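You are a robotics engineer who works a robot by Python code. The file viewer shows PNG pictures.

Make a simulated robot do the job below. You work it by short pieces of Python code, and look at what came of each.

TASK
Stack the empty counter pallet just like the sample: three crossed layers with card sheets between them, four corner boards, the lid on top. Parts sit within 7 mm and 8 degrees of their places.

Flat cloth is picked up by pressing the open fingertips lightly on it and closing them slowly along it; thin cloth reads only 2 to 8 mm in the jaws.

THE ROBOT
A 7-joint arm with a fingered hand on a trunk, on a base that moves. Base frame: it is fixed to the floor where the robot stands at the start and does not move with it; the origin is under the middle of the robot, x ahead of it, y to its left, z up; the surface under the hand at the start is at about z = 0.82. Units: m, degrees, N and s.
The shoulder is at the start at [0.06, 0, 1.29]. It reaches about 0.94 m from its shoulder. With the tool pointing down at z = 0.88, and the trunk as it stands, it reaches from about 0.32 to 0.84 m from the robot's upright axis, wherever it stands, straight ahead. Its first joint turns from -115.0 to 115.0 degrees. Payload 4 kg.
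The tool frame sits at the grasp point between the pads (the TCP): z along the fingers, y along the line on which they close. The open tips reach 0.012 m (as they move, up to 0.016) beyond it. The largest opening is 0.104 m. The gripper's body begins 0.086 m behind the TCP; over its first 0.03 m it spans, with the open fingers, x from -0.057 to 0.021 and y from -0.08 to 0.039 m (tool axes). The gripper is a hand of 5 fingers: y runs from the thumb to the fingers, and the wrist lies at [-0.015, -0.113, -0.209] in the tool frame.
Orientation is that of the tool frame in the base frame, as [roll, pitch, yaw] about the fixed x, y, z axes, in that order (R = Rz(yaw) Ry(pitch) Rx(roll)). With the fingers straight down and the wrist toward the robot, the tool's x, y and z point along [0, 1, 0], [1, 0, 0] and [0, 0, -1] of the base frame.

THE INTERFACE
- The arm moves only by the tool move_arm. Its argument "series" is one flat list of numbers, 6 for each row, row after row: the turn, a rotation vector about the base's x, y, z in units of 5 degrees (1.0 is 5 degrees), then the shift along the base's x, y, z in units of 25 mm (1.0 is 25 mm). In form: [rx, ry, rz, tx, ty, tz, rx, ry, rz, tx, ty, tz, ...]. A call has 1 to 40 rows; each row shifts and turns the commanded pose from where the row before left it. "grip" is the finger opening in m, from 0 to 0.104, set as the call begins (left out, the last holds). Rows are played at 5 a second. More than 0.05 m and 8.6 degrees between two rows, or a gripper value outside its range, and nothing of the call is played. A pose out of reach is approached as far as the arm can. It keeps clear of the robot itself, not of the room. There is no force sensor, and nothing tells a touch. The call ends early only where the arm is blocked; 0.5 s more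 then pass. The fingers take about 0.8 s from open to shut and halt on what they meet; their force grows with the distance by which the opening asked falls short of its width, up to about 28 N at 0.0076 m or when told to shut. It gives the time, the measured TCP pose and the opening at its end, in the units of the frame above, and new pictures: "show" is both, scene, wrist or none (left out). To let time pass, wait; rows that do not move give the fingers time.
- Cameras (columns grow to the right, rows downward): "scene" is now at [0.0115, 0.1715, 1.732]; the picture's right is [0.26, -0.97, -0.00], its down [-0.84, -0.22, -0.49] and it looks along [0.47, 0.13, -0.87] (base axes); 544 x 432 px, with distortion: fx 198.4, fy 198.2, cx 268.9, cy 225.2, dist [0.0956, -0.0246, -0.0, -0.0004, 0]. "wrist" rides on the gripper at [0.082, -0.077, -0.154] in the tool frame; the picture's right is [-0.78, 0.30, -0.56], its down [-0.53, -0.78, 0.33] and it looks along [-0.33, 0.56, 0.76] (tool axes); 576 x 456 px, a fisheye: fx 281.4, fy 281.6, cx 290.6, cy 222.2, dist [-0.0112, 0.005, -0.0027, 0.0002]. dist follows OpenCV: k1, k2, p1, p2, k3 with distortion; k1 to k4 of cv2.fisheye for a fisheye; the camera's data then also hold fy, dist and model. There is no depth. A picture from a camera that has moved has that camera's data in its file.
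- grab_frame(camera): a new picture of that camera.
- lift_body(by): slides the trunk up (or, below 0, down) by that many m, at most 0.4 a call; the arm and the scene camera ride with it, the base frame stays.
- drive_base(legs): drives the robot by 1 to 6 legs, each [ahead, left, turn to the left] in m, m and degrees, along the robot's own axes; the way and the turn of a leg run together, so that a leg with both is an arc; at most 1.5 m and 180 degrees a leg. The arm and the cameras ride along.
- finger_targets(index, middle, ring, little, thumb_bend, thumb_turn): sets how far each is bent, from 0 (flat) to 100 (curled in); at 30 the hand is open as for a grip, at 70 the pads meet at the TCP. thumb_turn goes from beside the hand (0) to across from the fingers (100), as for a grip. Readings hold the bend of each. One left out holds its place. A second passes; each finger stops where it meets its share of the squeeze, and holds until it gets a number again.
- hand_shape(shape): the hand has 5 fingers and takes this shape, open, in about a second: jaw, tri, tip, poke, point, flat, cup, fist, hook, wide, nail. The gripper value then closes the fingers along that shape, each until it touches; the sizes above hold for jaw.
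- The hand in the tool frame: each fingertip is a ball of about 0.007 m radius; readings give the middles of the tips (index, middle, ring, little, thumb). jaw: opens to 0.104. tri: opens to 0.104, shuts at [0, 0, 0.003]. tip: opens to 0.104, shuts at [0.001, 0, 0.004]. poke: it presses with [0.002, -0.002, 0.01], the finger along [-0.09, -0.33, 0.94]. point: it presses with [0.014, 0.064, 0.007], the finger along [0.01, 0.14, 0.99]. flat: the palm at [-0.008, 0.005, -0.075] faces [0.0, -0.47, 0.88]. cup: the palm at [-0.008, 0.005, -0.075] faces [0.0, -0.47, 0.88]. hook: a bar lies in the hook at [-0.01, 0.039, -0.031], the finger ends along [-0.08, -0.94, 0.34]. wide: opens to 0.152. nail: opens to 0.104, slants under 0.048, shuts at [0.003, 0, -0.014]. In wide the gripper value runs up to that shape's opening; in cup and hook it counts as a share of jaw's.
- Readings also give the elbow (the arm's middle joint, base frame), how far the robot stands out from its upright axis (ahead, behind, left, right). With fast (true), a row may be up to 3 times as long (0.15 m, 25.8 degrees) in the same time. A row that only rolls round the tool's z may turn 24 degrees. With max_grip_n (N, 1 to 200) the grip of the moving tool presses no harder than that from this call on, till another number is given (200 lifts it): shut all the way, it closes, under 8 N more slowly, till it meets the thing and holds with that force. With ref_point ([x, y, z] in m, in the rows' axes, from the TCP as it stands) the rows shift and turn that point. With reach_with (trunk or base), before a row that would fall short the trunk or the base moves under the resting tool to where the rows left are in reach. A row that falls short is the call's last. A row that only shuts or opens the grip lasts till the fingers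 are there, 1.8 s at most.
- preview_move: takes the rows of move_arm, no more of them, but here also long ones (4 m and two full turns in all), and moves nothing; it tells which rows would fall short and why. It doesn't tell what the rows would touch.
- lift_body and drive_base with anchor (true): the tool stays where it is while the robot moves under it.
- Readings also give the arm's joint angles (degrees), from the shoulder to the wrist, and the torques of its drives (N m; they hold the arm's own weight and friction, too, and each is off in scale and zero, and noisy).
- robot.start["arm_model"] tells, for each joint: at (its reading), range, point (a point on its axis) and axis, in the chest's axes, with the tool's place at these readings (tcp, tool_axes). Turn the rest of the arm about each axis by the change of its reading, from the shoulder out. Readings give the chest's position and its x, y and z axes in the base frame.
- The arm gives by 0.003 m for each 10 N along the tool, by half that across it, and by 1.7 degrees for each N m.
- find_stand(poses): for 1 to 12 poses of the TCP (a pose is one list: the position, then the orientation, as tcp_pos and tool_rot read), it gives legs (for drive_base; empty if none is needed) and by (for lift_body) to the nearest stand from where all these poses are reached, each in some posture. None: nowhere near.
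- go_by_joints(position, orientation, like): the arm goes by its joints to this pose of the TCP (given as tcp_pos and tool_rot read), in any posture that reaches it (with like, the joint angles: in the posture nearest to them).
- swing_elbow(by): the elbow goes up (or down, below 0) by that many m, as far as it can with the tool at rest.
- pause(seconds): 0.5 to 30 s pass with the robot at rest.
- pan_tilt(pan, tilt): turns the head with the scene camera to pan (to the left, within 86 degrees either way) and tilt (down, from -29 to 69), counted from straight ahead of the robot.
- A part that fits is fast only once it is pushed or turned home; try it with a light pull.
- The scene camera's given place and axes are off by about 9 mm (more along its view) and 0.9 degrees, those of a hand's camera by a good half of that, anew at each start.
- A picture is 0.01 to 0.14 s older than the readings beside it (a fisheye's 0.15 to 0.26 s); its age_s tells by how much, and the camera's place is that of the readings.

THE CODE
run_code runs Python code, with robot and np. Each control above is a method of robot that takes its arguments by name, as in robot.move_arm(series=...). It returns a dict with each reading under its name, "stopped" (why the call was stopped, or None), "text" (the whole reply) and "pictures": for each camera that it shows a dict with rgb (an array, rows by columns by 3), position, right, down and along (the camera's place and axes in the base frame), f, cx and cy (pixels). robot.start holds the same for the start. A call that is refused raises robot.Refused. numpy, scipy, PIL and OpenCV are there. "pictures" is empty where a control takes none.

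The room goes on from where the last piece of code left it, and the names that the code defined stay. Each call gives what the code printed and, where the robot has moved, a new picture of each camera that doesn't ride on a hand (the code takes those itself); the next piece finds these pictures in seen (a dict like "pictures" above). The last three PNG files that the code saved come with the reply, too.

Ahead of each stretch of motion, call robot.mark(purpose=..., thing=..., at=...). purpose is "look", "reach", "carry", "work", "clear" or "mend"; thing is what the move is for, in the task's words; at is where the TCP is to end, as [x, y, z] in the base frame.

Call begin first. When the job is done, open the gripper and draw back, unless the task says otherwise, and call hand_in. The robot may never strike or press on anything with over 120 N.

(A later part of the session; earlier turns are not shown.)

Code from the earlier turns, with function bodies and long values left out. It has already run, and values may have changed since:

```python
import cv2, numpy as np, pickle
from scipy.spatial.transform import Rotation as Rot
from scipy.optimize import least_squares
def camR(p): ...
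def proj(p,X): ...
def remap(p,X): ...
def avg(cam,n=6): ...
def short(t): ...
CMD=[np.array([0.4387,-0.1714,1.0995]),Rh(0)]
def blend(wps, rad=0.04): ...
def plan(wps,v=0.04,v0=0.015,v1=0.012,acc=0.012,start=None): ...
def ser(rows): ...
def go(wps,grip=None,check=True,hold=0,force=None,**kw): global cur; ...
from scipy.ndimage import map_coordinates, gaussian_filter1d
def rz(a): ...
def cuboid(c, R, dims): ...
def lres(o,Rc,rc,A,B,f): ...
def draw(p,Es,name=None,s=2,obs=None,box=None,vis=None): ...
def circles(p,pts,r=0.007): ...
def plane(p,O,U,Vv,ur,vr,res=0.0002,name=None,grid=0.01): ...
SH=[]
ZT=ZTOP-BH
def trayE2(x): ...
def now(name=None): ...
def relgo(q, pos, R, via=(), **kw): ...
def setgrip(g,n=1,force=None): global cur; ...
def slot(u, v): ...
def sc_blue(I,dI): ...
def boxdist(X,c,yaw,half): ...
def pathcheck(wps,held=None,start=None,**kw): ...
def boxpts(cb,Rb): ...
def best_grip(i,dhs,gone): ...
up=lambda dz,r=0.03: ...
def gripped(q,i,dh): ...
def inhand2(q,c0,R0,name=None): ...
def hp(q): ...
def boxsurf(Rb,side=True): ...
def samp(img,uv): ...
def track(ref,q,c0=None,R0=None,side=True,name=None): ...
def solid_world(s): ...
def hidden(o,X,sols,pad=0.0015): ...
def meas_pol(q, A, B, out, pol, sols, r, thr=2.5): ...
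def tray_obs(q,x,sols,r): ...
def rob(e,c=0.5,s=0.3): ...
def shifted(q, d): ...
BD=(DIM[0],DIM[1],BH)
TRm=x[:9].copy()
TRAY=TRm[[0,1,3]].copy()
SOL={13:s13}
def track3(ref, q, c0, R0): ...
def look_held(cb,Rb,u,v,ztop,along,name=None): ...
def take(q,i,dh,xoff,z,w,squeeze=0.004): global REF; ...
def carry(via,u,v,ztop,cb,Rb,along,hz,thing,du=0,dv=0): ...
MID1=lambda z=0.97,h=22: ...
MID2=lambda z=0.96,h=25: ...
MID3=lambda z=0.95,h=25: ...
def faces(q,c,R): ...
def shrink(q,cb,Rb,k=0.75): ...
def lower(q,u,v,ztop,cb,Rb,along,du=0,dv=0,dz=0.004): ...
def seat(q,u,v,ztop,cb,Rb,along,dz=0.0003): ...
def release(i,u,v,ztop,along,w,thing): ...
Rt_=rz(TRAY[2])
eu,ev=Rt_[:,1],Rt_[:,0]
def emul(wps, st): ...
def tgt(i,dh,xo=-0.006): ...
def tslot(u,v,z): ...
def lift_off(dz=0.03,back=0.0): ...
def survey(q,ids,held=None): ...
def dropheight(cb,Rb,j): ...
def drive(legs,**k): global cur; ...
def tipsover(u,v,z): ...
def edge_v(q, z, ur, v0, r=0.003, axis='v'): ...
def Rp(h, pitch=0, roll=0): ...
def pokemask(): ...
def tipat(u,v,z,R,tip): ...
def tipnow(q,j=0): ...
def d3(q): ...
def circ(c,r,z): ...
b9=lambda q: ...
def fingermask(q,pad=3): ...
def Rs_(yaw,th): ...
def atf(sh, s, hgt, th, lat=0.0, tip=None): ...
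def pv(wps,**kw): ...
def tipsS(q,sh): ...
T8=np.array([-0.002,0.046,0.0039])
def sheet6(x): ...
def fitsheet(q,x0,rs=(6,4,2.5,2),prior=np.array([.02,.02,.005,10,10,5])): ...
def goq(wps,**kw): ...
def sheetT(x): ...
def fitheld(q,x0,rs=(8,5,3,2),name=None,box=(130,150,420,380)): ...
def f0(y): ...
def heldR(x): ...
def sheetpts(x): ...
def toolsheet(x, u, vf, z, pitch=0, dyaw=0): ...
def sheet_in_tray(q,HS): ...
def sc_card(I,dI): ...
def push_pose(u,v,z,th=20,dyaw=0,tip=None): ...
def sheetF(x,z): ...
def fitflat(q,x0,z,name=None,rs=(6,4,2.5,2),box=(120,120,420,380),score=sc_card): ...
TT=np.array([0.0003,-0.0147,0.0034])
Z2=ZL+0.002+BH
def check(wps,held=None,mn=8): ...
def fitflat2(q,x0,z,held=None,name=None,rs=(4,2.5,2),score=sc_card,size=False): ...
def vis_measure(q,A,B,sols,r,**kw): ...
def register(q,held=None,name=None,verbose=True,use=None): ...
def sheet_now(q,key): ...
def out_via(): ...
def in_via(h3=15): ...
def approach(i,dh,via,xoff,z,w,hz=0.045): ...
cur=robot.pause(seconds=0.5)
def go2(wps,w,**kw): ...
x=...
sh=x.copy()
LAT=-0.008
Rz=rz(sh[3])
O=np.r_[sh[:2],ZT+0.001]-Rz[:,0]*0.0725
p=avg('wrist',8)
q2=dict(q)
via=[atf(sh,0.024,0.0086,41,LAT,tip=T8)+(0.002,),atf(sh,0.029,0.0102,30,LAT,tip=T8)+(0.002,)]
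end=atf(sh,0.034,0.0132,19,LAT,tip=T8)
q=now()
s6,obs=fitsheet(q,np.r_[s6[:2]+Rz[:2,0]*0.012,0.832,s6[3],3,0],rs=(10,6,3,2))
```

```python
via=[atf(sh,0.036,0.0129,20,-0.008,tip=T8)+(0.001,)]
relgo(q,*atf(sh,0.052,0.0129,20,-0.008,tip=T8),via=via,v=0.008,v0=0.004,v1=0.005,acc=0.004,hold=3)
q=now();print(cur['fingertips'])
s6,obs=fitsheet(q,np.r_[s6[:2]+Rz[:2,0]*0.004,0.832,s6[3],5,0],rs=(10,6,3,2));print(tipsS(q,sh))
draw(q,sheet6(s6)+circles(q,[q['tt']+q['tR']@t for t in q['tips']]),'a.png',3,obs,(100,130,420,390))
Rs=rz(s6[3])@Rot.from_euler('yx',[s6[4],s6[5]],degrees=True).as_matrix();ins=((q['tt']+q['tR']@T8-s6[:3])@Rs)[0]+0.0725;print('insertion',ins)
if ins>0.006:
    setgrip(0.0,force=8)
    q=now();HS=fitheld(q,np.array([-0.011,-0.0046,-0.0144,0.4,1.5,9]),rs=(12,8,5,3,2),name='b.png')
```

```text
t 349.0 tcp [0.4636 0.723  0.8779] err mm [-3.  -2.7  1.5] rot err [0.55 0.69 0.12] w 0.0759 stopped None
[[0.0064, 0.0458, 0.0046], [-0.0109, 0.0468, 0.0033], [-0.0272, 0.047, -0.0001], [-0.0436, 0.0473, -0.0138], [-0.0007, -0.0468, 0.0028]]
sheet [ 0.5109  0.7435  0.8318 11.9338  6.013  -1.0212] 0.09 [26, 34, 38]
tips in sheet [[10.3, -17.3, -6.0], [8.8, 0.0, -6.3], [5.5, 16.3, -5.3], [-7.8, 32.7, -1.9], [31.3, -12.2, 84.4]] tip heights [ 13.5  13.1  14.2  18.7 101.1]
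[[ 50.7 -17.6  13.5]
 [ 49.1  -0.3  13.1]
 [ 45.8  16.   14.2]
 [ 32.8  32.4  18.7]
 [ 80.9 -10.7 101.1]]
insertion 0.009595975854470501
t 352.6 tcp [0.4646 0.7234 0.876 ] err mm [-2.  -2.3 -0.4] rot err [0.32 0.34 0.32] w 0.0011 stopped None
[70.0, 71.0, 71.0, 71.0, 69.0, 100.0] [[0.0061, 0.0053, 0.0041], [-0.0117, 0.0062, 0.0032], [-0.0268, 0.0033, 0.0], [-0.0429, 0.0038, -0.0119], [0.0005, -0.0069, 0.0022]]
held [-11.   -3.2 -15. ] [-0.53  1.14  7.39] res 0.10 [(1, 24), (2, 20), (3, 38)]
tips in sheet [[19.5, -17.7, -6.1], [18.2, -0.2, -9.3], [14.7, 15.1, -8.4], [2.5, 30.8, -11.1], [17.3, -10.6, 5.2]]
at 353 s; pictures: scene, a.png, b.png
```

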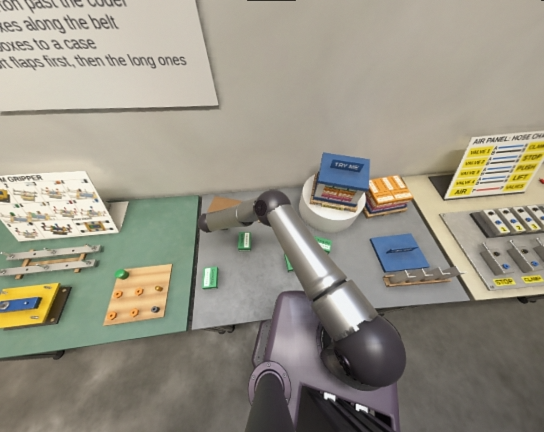

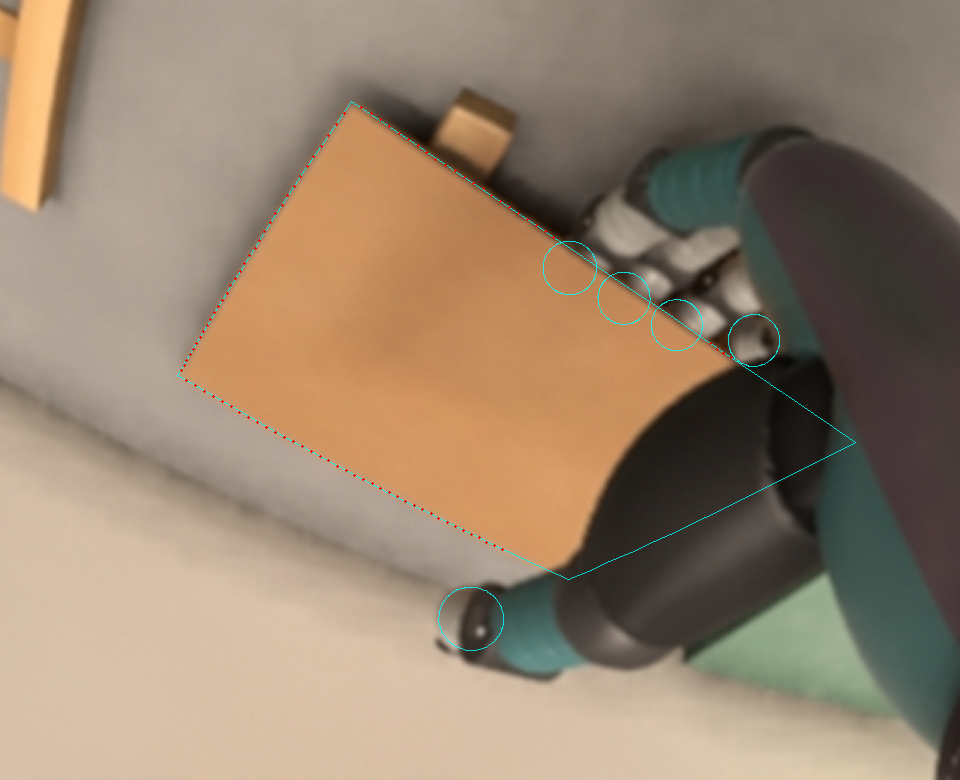

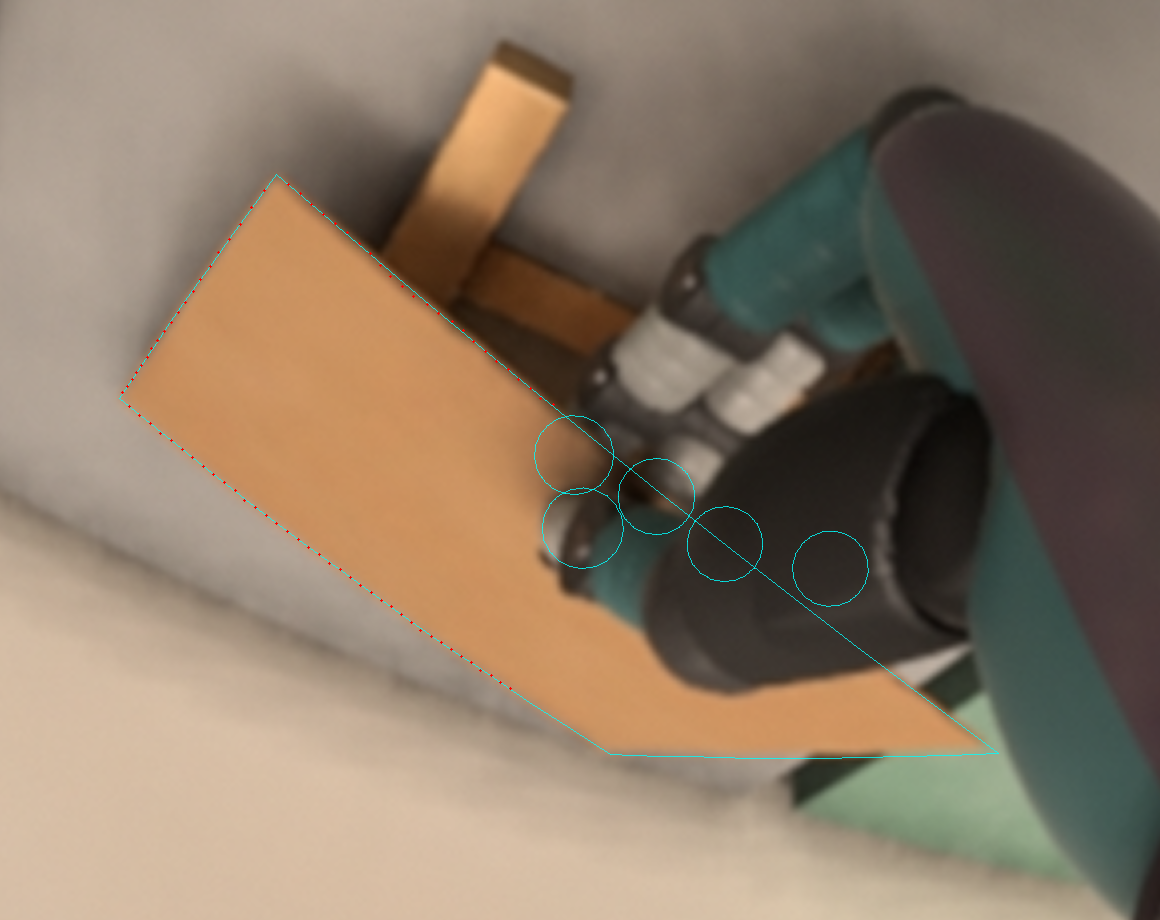

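```python
ZS2=Z2+0.002
robot.mark(purpose='carry',thing='card sheet',at=[float(a) for a in toolsheet(HS,0,-0.106,ZS2+0.0025,1.5)[0]])
wps=[(CMD[0]+[0,0,0.05],CMD[1],0.03),([0.43,0.69,1.0],Rs_(15,30),0.04),([0.375,0.66,1.05],Rs_(18,45))]
print(pathcheck(wps,sheetpts(HS)),min((p+sheetpts(HS)@R.T)[:,2].min() for p,R in blend([tuple(CMD)]+wps)[10:]))
go(wps,force=10,v=0.04,v0=0.006)
b=cur['robot x, y, heading'];drive([[0.0502-b[0],-0.001-b[1],-b[2]]])
q=now();HS=fitheld(q,HS,rs=(12,6,3,2),name='b.png')
wps=[([0.41,0.40,1.06],Rs_(20,56),0.06),([0.37,0.17,1.07],Rs_(20,62),0.1),([0.49,-0.10,1.07],Rs_(25,48),0.08),toolsheet(HS,0,-0.135,Z2+0.085,20)+(0.03,),toolsheet(HS,0,-0.108,Z2+0.04,8)]
print(pathcheck(wps,sheetpts(HS)),short(robot.preview_move(series=ser(plan(wps,v=0.04)[0][:40]))['text']),cur['joint angles'])
print(short(pv(wps+[toolsheet(HS,0,-0.106,ZS2+0.0025,1.5),toolsheet(HS,0,-0.136,ZS2+0.0025,1.5),push_pose(0,-0.116,Z2+0.001),push_pose(0,-0.08,Z2+0.001),push_pose(-0.07,-0.08,Z2+0.001)])))
```

```text
{'boards': 632, 'sign': 668, 'sample': 293, 'ssign': 390, 'pedestal': 274, 'wall': 20} 0.8318695669279086
t 354.9 tcp [0.3742 0.6583 1.0508] err mm [-0.8 -1.7  0.8] rot err [-0.12  0.38 -0.1 ] w 0.0 stopped None
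base [-0.0359  0.1992  0.    ] -> [ 0.0545  0.0034 -0.2   ] None
t 356.7 tcp [0.4614 0.4618 1.051 ] err mm [-5.6 -1.   1. ] rot err [-0.22  0.35 -0.  ] w 0.0 stopped None
held [-11.1  -1.3 -10.7] [0.57 0.14 7.24] res 0.15 [(0, 5), (1, 24), (2, 20), (3, 37)]
tips in sheet [[14.8, -17.9, -4.5], [13.7, -1.1, -6.4], [10.6, 15.0, -6.6], [-1.4, 29.2, -7.7], [14.0, -10.4, 7.5]]
{'boards': 84, 'sign': 69, 'sample': 60, 'ssign': 183, 'pedestal': 38, 'wall': 118} every row is in reach |  [-24.1, 66.5, 58.7, 81.9, -67.8, 63.5, -101.7]
every row is in reach |
at 357 s; pictures: scene, b.png
```

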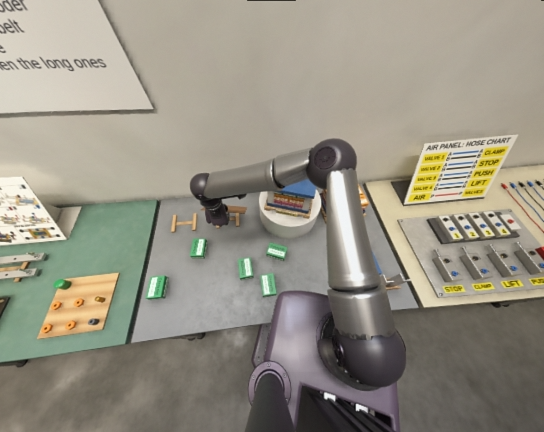

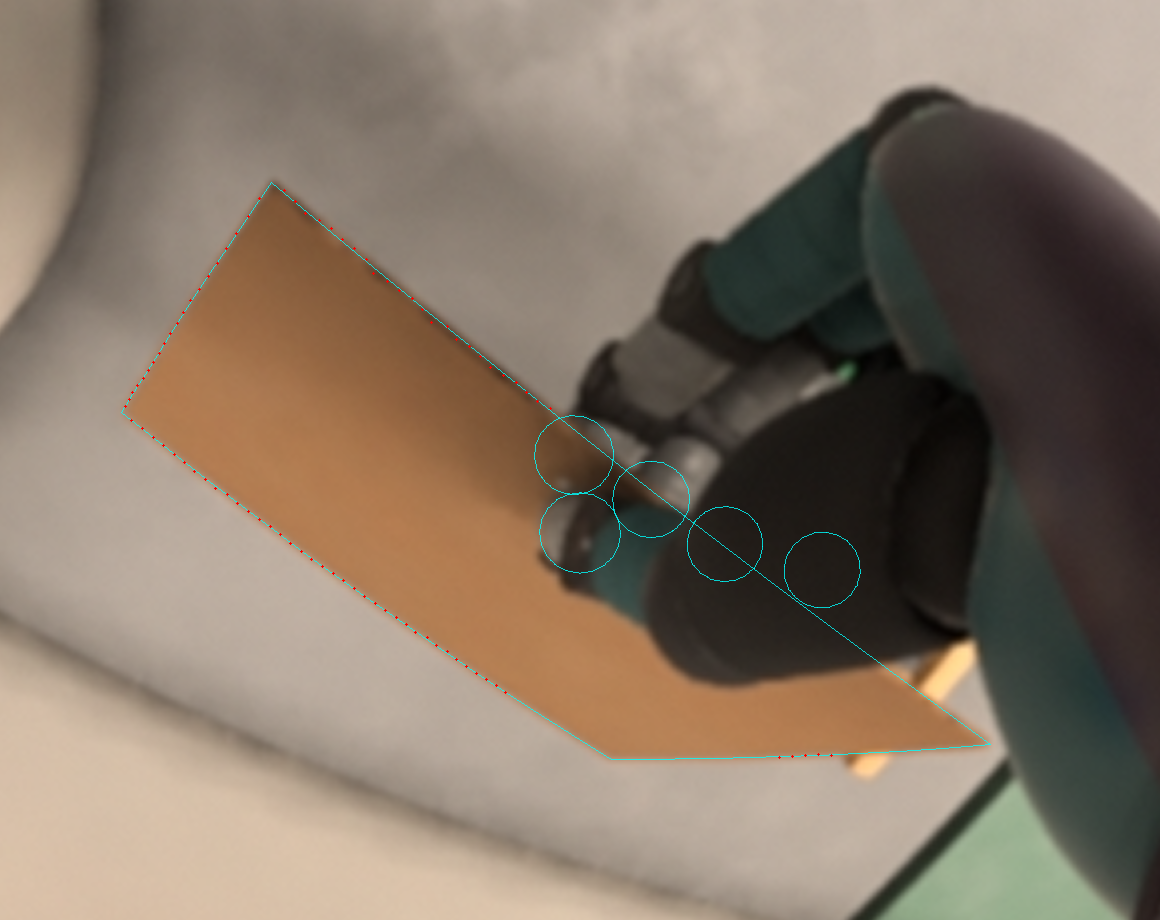

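```python
CMD[0]=np.array(cur['tcp_pos'])+[0.002,0.002,-0.0005];EF=np.array([-0.002,-0.003,0.0])
go(wps,v=0.04,hold=3)
q=now();print(cur['joint angles'],cur['fingertips'],cur['elbow'])
p=avg('wrist',5);q['rgb']=p['rgb'];q['f32']=p['rgb'].astype(np.float32)
HS=fitheld(q,HS,rs=(6,4,3,2));sheet_in_tray(q,HS)
R_=q['tR']@heldR(HS);c_=q['tt']+q['tR']@HS[:3]
draw(q,list(cuboid(c_+R_[:,0]*0.0725,R_,(0.145,0.175,0.002))[:4])+list(trayE2(TRm)),'a.png',4,None,(130,110,420,370))
```

```text
t 362.7 tcp [ 0.6929 -0.0863  0.9723] err mm [-0.8 -2.8  1.6] rot err [-0.13  0.33  0.23] w 0.0 stopped None
[66.0, 90.1, 60.4, 99.0, -125.7, 19.7, -151.0] [[0.0066, 0.0058, 0.0039], [-0.0098, 0.0048, 0.0028], [-0.0274, 0.0048, 0.0012], [-0.0411, 0.0027, -0.0119], [0.0002, -0.0075, 0.0032]] [0.2576, -0.3185, 1.2836]
held [-11.   -2.9 -13.7] [0.4  0.82 5.24] res 0.12 [(1, 24), (2, 18), (3, 38)]
tips in sheet [[17.8, -18.0, -7.2], [16.5, -1.6, -7.7], [14.6, 15.9, -9.3], [1.3, 29.5, -8.4], [17.1, -10.5, 5.4]]
front edge u,v,z [  -2.7 -112.7  975.9] roll,pitch,yaw [-2.05  8.47 -0.37]
at 363 s; pictures: scene, a.png
```

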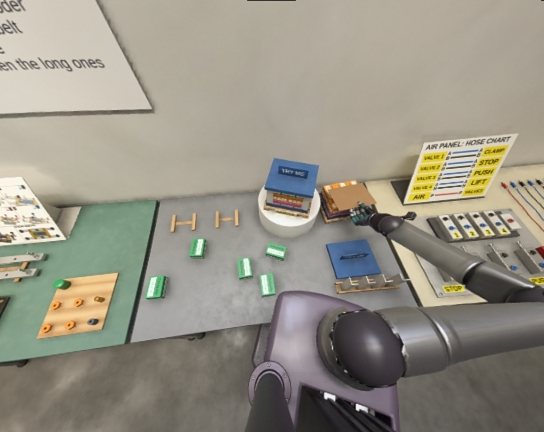

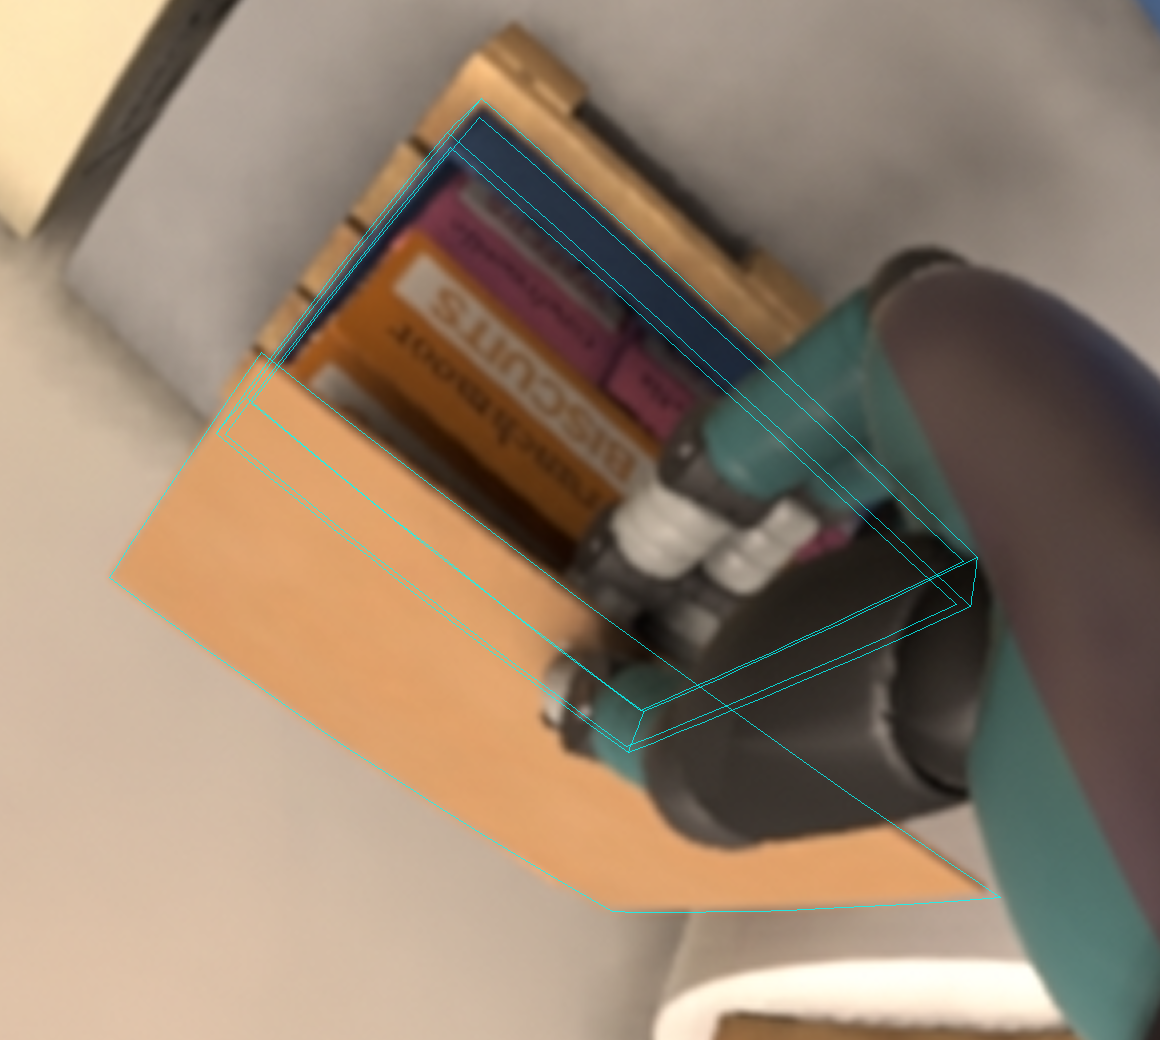

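```python
def polymask(q,P,d=4):
    m=np.ones(q['rgb'].shape[:2],np.uint8);pts=np.concatenate([proj(q,a+(b-a)*np.linspace(0,1,10)[:,None]) for a,b in zip(P,np.roll(P,-1,0))])
    cv2.fillPoly(m,[np.round(pts).astype(np.int32)],0);return cv2.erode(m,np.ones((2*d+1,2*d+1),np.uint8))
def sheetmask(q,HS):
    R_=q['tR']@heldR(HS);c_=q['tt']+q['tR']@HS[:3];return polymask(q,c_+np.array([[0,-.0875,0],[0,.0875,0],[.145,.0875,0],[.145,-.0875,0]])@R_.T)
def regtray(q,prior=(.004,.004,.0006,.15),rs=(5,4,3,2,1.5),name=None,box=None):
    qm=dict(q);qm['mask']=fingermask(q)*q.get('xmask',1);sols=[solid_world(s) for s in SOL.values()];d=np.zeros(4);E=list(trayE2(TRm));nm=[e[4]+'LFRB'[k%4] for k,e in enumerate(E)]
    for r in rs:
        p=shifted(qm,d);obs=tray_obs(p,TRm,sols,r)
        def f(d):
            p=shifted(qm,d);return np.concatenate([rob(lres(p['position'],camR(p),rc,E[k][0],E[k][1],p['f']),s=0.3*max(1,r/2)) for _,k,rc,uv in obs]+[d/np.array(prior)])
        d=least_squares(f,d,x_scale=[.001,.001,.001,.1]).x
    p=shifted(q,d);print('regtray',np.round(d*[1e3,1e3,1e3,1],2),' '.join('%s:%d/%.1f'%(nm[k],len(uv),np.median(lres(p['position'],camR(p),rc,E[k][0],E[k][1],p['f']))) for _,k,rc,uv in obs))
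    if name: draw(p,E+sum([list(cuboid(*solid_world(SOL[i]))) for i in (5,3)],[]),name,6,obs,box)
    return p,d
q['xmask']=sheetmask(q,HS)
p,d=regtray(q,name='a.png',box=(170,110,350,270))
```

```text
regtray [ 1.79 -0.72 -0.09 -0.12] otF:4/-0.2 obF:23/0.1 itF:16/1.1 itR:14/-0.0
at 363 s; pictures: a.png
```

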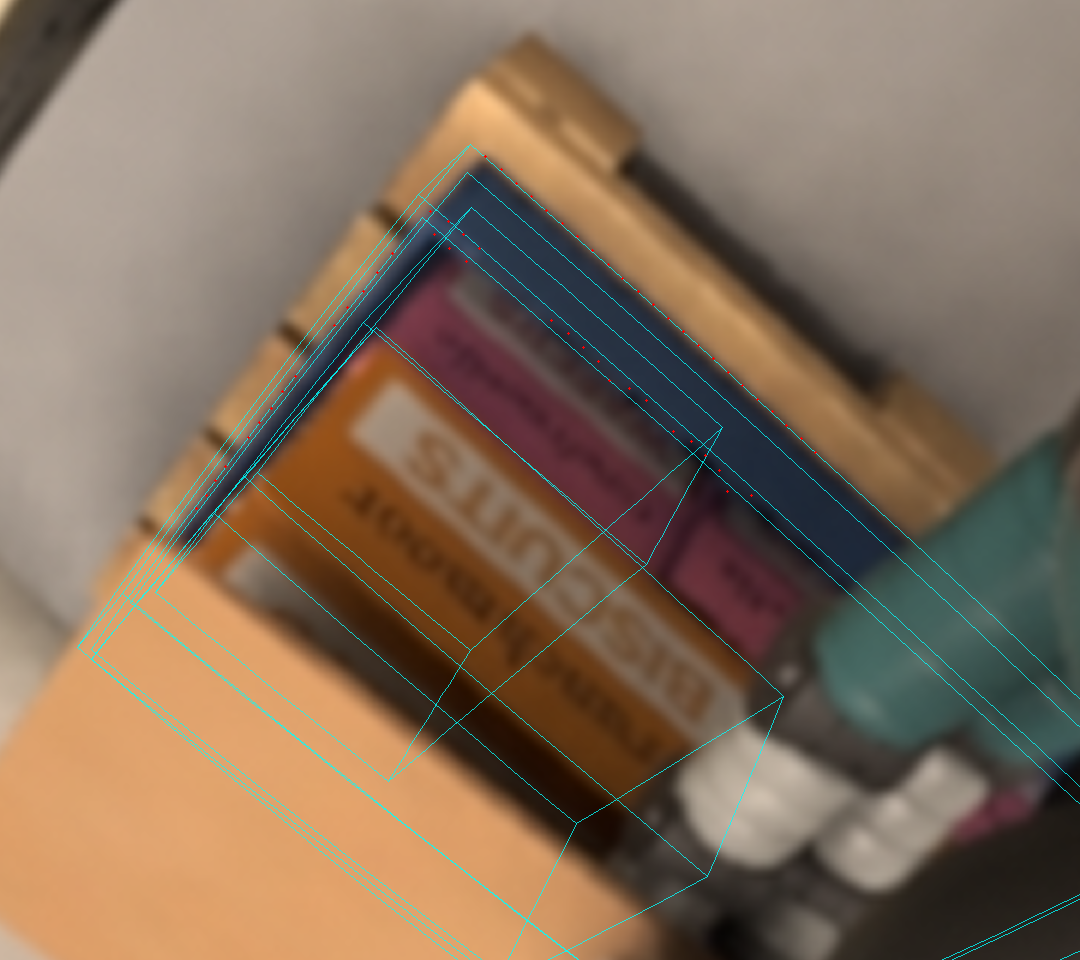

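```python
def prof(q,A,B,out,r=0.006,n=30):
    t=np.linspace(0,1,n)[:,None];b=np.arange(-r,r+1e-9,0.0005);X=(A+(B-A)*t)[None]+b[:,None,None]*out
    return b,remap(q,X).astype(float).mean(1)
W=lambda u,v,z:np.r_[slot(u,v),z]
def showprof(q,A,B,out,lab):
    b,I=prof(q,A,B,out);g=np.linalg.norm(np.gradient(gaussian_filter1d(I,1,axis=0),axis=0),axis=1)
    pk=[j for j in range(1,len(b)-1) if g[j]>g[j-1] and g[j]>=g[j+1] and g[j]>2];print(lab,[(round(b[j]*1000+0.25*(g[j+1]-g[j-1])/(2*g[j]-g[j-1]-g[j+1]),1),int(g[j]),I[max(j-3,0)].astype(int).tolist(),I[min(j+3,len(b)-1)].astype(int).tolist()) for j in pk])
print(TRm)
E=trayE2(TRm);print([(e[4],np.round((e[0]-np.r_[TRAY[:2],0])@Rt_*1000,1).tolist()) for e in E[::4]])
zb=[e for e in E if e[4]=='ob'][0][0][2]
showprof(q,W(-0.09,-0.0804,zb),W(-0.02,-0.0804,zb),ev,'tray front bottom')
showprof(q,W(-0.09525,-0.075,zb),W(-0.09525,-0.04,zb),eu,'tray right bottom')
showprof(q,W(-0.09525,-0.075,0.8679),W(-0.09525,0.0,0.8679),eu,'tray right top')
c,R5,_=solid_world(SOL[5]);P=lambda a,b,z:c+R5@[a,b,z]
showprof(q,P(-0.04325,0.0289,-0.035),P(-0.04325,0.0289,-0.004),eu,'box5 corner')
print((q['position']-np.r_[TRAY[:2],0])@Rt_)
draw(q,list(E)+sum([list(cuboid(*solid_world(SOL[i]))) for i in (5,)],[]),'a.png',9,None,(180,120,290,230))
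```

```text
[ 0.7761 -0.0303  0.8679 26.3303  0.1608  0.1905  0.0196  0.0029  0.0172]
[('ot', [80.4, 95.3, 867.9]), ('ob', [80.4, 95.3, 848.3]), ('ov', [80.4, 95.3, 867.9]), ('it', [77.5, 92.3, 867.9]), ('ib', [77.5, 92.3, 850.7])]
tray front bottom [(np.float64(-4.8), 2, [185, 140, 91], [176, 131, 85]), (np.float64(0.8), 22, [145, 111, 81], [49, 46, 51])]
tray right bottom [(np.float64(-4.5), 2, [171, 128, 84], [162, 121, 80]), (np.float64(0.1), 17, [149, 116, 89], [66, 69, 83])]
tray right top [(np.float64(-5.5), 3, [155, 121, 88], [163, 122, 80]), (np.float64(1.0), 17, [145, 114, 87], [64, 67, 80]), (np.float64(2.9), 14, [89, 82, 86], [30, 34, 48])]
box5 corner [(np.float64(-4.9), 19, [111, 94, 87], [36, 40, 55]), (np.float64(-1.1), 24, [34, 30, 41], [141, 81, 45]), (np.float64(4.8), 9, [146, 82, 30], [154, 105, 66])]
[-0.2461 -0.0823  1.0826]
at 363 s; pictures: a.png
```

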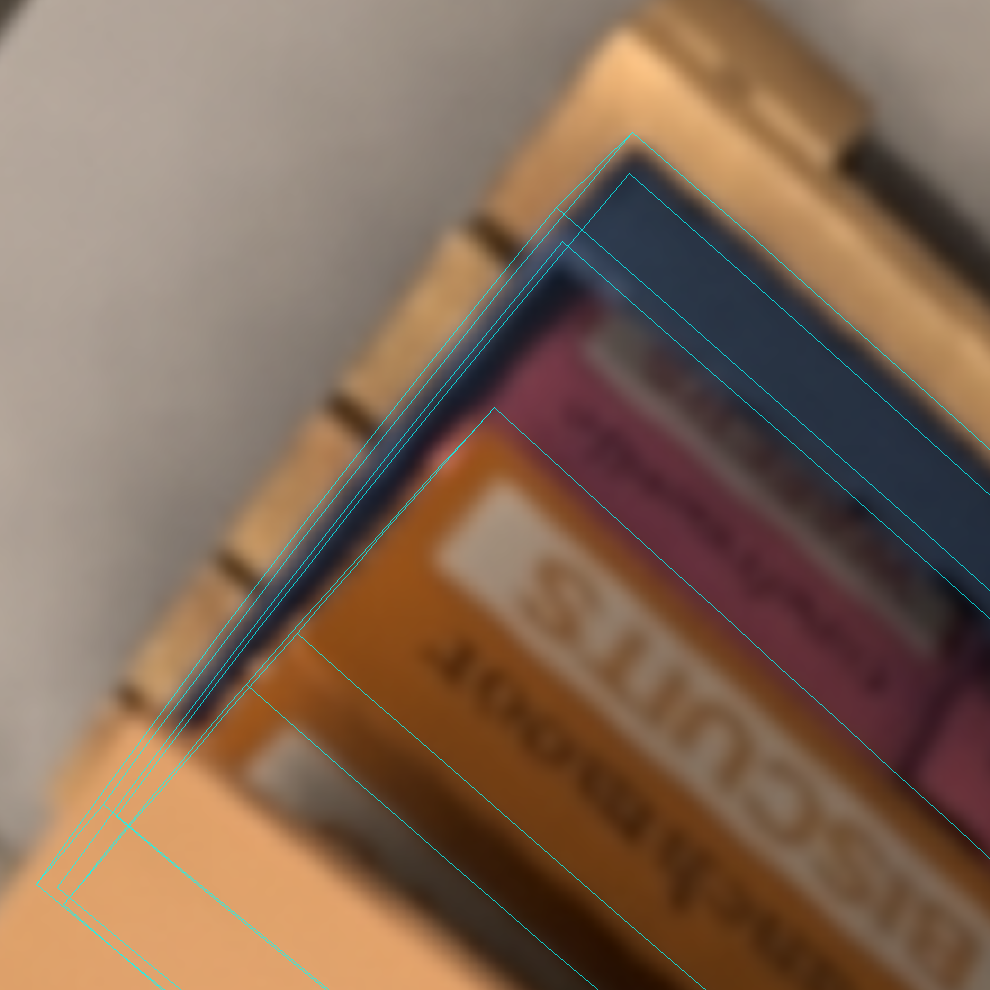

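```python
q.pop('xmask',None)
pos,R=toolsheet(HS,-0.0005,-0.1055,ZS2+0.0025,1.5)
relgo(q,pos,R,via=[toolsheet(HS,-0.0005,-0.107,ZS2+0.02,4)+(0.008,)],v=0.015,v0=0.008,v1=0.005,acc=0.005,hold=2)
q=now();HS=fitheld(q,HS,rs=(8,5,3,2));sheet_in_tray(q,HS);print([tipnow(q,j) for j in (0,1)])
c_=(q['tt']+q['tR']@HS[:3]-np.r_[TRAY[:2],0])@Rt_
assert abs(c_[1])<0.003 and c_[2]<ZS2+0.006
robot.mark(purpose='work',thing='card sheet',at=[float(a) for a in push_pose(0,-0.083,Z2+0.0015)[0]])
setgrip(0.014,force=200);q=now()
relgo(q,*push_pose(0,-0.116,Z2+0.0015,20,1.2),via=[(q['tt']-ev*0.029,q['tR'],0.004)],v=0.02,v0=0.01,v1=0.008,acc=0.008,hold=2)
q=now();print(cur['fingertips']);print([tipnow(q,j) for j in range(5)])
SX=fitflat(q,[0,-0.033,0],ZS2,'a.png',score=sc_card)
```

```text
t 364.2 tcp [ 0.6986 -0.0811  0.9326] err mm [-0.9 -3.1 -0. ] rot err [-0.2   0.46 -0.16] w 0.0 stopped None
held [-10.6  -3.4  -9.5] [2.85 0.3  8.5 ] res 0.30 [(1, 25), (2, 22), (3, 30)]
tips in sheet [[13.4, -16.7, -6.2], [12.5, -0.8, -8.6], [8.9, 16.5, -9.5], [-3.0, 29.3, -10.4], [13.0, -10.0, 5.0]]
front edge u,v,z [  -1.7 -100.6  935.6] roll,pitch,yaw [ 3.27 -0.79  0.26]
[array([-18. , -87. , 928.7]), array([ -2. , -88. , 927.1])]
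t 365.2 tcp [ 0.6987 -0.0812  0.9326] err mm [-0.8 -3.2 -0. ] rot err [-0.2   0.46 -0.06] w 0.0131 stopped None
[64.0, 65.0, 65.0, 66.0, 64.0, 100.0] [[0.0058, 0.0142, 0.0044], [-0.0121, 0.0141, 0.004], [-0.0273, 0.0145, -0.0002], [-0.0415, 0.0138, -0.0125], [0.0006, -0.015, 0.0032]]
t 367.6 tcp [ 0.6734 -0.084   0.9482] err mm [-0.4 -4.4  0.3] rot err [ 0.15  0.16 -0.25] w 0.0133 stopped None
[[0.0058, 0.0142, 0.0044], [-0.0121, 0.0141, 0.004], [-0.0271, 0.0151, 0.0002], [-0.0437, 0.0164, -0.0114], [0.0006, -0.015, 0.0032]]
[array([  -9.9, -116.7,  933.1]), array([   7.9, -117.4,  933.4]), array([  22.9, -121.6,  933.8]), array([  39.2, -133.3,  936.5]), array([  -4.7, -108.1,  961.1])]
sheet u,v mm [ -3.  -30.7] yaw -0.35 res 0.13 [(1, 34, -0.0), (2, 29, 0.0), (3, 31, -0.03)]
at 368 s; pictures: scene, a.png
```

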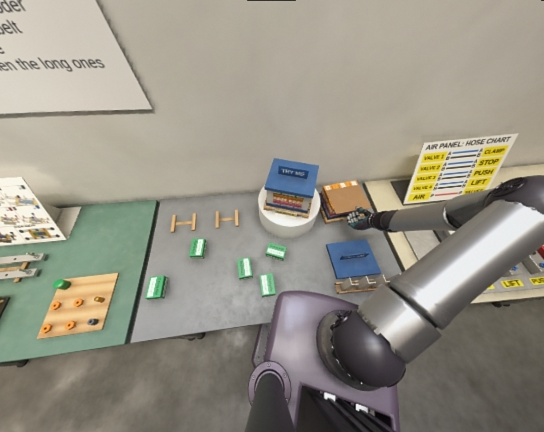

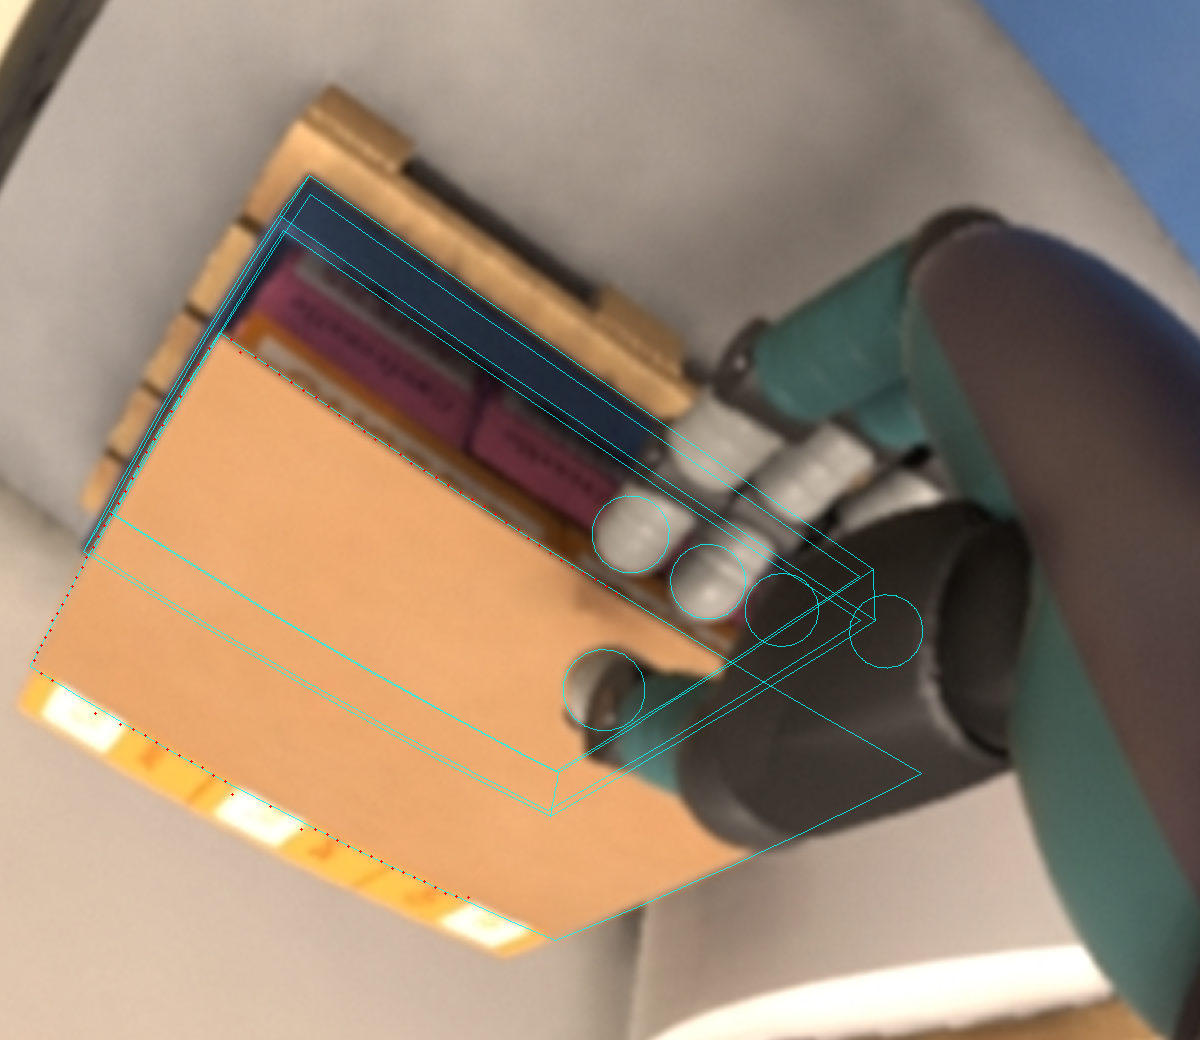

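```python
relgo(q,*push_pose(-0.0008,-0.0820,Z2+0.0015,20,1.2),via=[push_pose(-0.0027,-0.111,Z2+0.0015,20,1.2)+(0.002,)],v=0.007,v0=0.004,v1=0.003,acc=0.002,hold=3)
q=now();print([tipnow(q,j) for j in range(3)])
SX=fitflat(q,[-0.001,-0.003,0],ZS2,'a.png',score=sc_card)
```

```text
t 369.4 tcp [ 0.7036 -0.067   0.9489] err mm [-1.4 -3.8  0.9] rot err [-0.02  0.26 -0.2 ] w 0.0133 stopped None
[array([ -7.3, -81.6, 933.7]), array([ 10.6, -82.3, 933.8]), array([ 25.5, -86.6, 934.2])]
sheet u,v mm [-4.2 -0.9] yaw -4.32 res 0.17 [(1, 33, 0.06), (2, 32, -0.02), (3, 43, 0.12)]
at 369 s; pictures: scene, a.png
```

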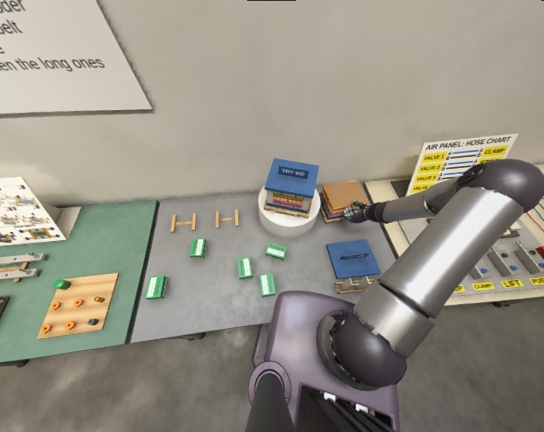

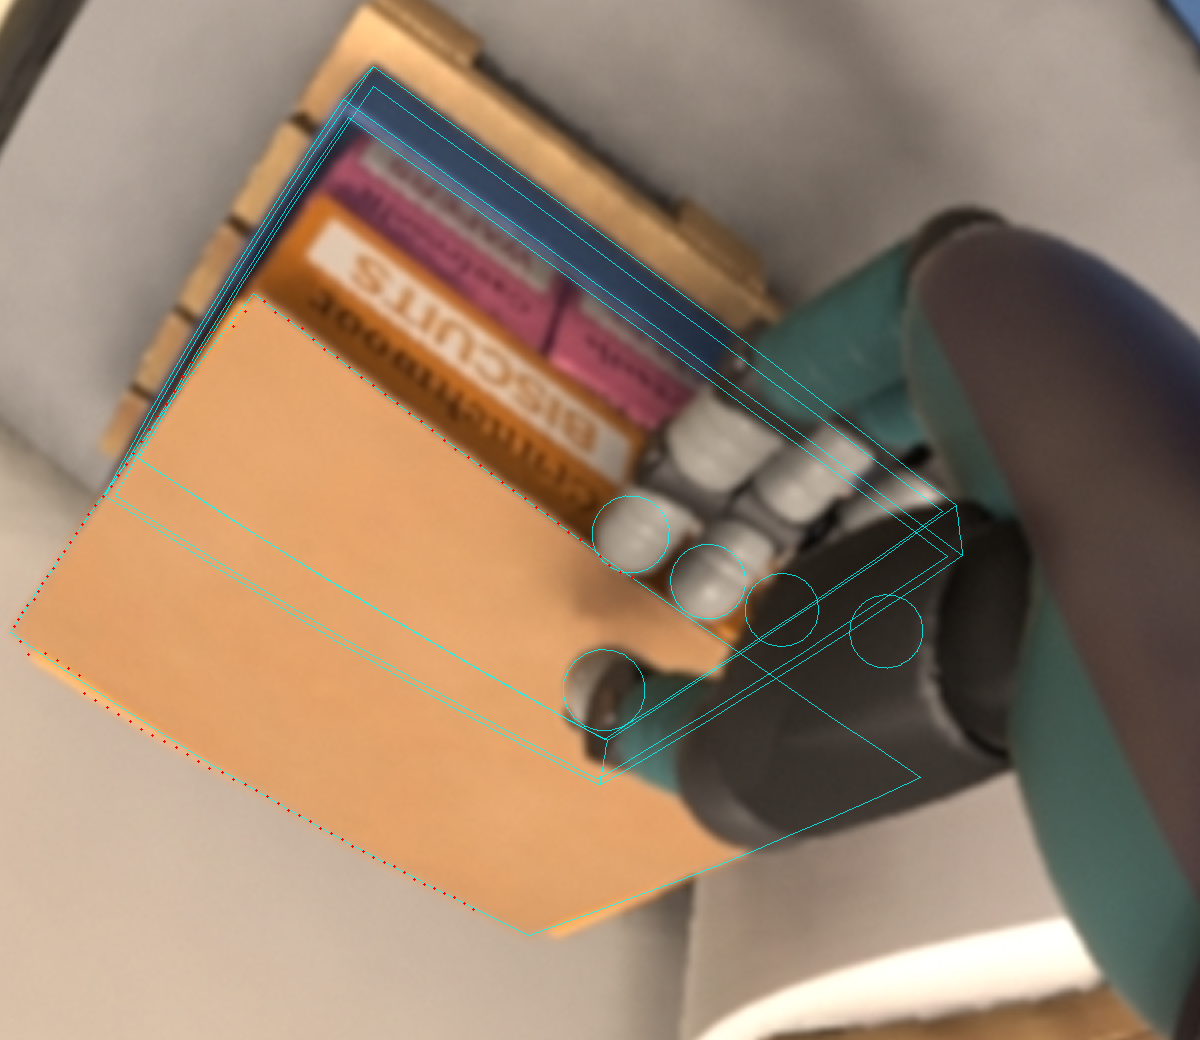

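```python
robot.mark(purpose='work',thing='orange box',at=[float(a) for a in push_pose(-0.068,-0.0798,Z2-0.012)[0]])
via=[push_pose(-0.004,-0.092,Z2+0.001)+(0.003,),push_pose(-0.066,-0.095,Z2-0.012)+(0.004,),push_pose(-0.068,-0.087,Z2-0.012)+(0.001,)]
relgo(q,*push_pose(-0.068,-0.0802,Z2-0.012),via=via,v=0.016,v0=0.006,v1=0.002,acc=0.002,hold=3)
q=now();print([tipnow(q,j) for j in range(5)])
SX=fitflat(q,SX,ZS2,'a.png',box=(140,120,420,400))
```

```text
t 372.1 tcp [ 0.7364 -0.1274  0.9341] err mm [-0.9 -3.2 -0.1] rot err [-0.24  0.42 -0.01] w 0.0137 stopped None
[array([-76.5, -79.6, 919.6]), array([-59.3, -79.5, 920. ]), array([-43.7, -84. , 920.1]), array([-27.1, -95.3, 922.9]), array([-71.3, -70.6, 947.3])]
sheet u,v mm [-2.7  0.8] yaw -3.29 res 0.20 [(0, 30, 0.18), (2, 29, 0.11), (3, 34, -0.02)]
at 372 s; pictures: scene, a.png
```

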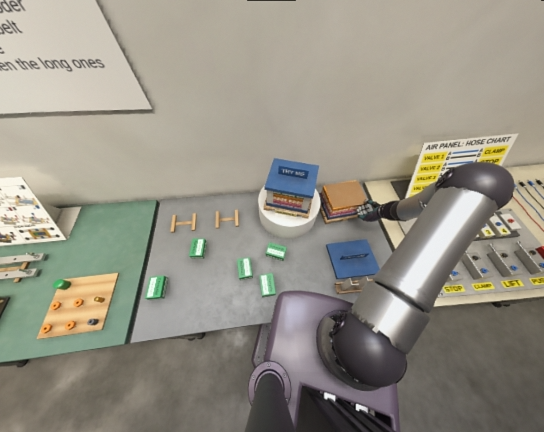

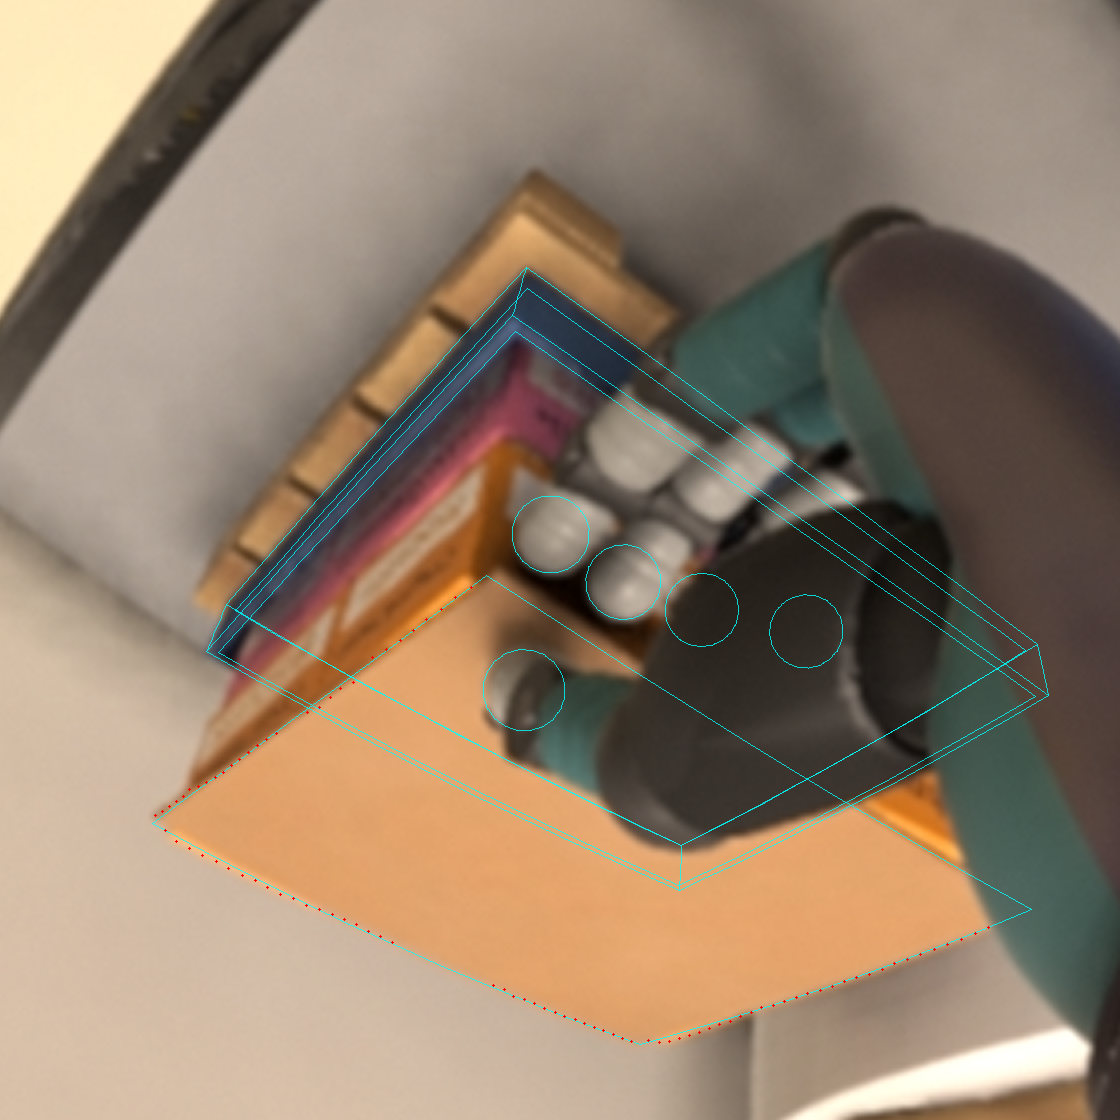

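```python
SOL[5]=(SOL[5][0],-0.0438,Z2,89.8,BD)
a,b=(-0.08,-0.15),(-0.10,-0.13);R0=Rp(5,-10)
p1=tipat(-0.110,0.056,ZS2-0.0002,R0,TT)
wps=[(CMD[0]-ev*0.03+[0,0,0.012],CMD[1],0.012),(np.r_[slot(*a),0.995],Rp(TRAY[2]+140,40),0.04),(np.r_[slot(*b),1.005],Rp(TRAY[2]+60,5),0.04),(p1-EF+[0,0,0.035],R0,0.025),(p1-EF,R0)]
print(pathcheck(wps));robot.mark(purpose='work',thing='card sheet',at=[float(a) for a in tipat(-0.0947,0.06,ZS2,R0,TT)])
go(wps,v=0.045,v0=0.008,v1=0.008,hold=2)
q=now();print(cur['joint angles'],[tipnow(q,j) for j in (0,4)])
SW=[0.143,0.173];SOL['s2']=(-0.004,-0.001,ZS2,-4,(SW[0],SW[1],0.002));sheet_now(q,'s2');sheet_now(q,'s2')
draw(q,list(cuboid(*solid_world(SOL['s2']))[:4])+list(cuboid(*solid_world(SOL[7]))[:4])+list(cuboid(*solid_world(SOL[14]))[:4])+circles(q,[q['tt']+q['tR']@t for t in q['tips']]),'a.png',3,None,(0,130,400,456))
```

```text
{'boards': 141, 'sign': 63, 'sample': 124, 'ssign': 194, 'pedestal': 152, 'wall': 3}
t 379.8 tcp [ 0.8902 -0.1043  0.9405] err mm [-0.7 -4.2  0.7] rot err [-0.26 -0.52  0.  ] w 0.0137 stopped None
[1.6, 87.4, -31.8, 39.4, -88.1, -26.2, 107.8] [array([-117.5,   85.1,  938.6]), array([-111.8,   56.3,  934.5])]
sheet [-4.43 -0.74 -3.92] [('R', 44, -0.02), ('B', 83, 0.0)]
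sheet [-4.43 -0.74 -3.92] [('R', 44, -0.02), ('B', 83, -0.01)]
at 380 s; pictures: scene, a.png
```

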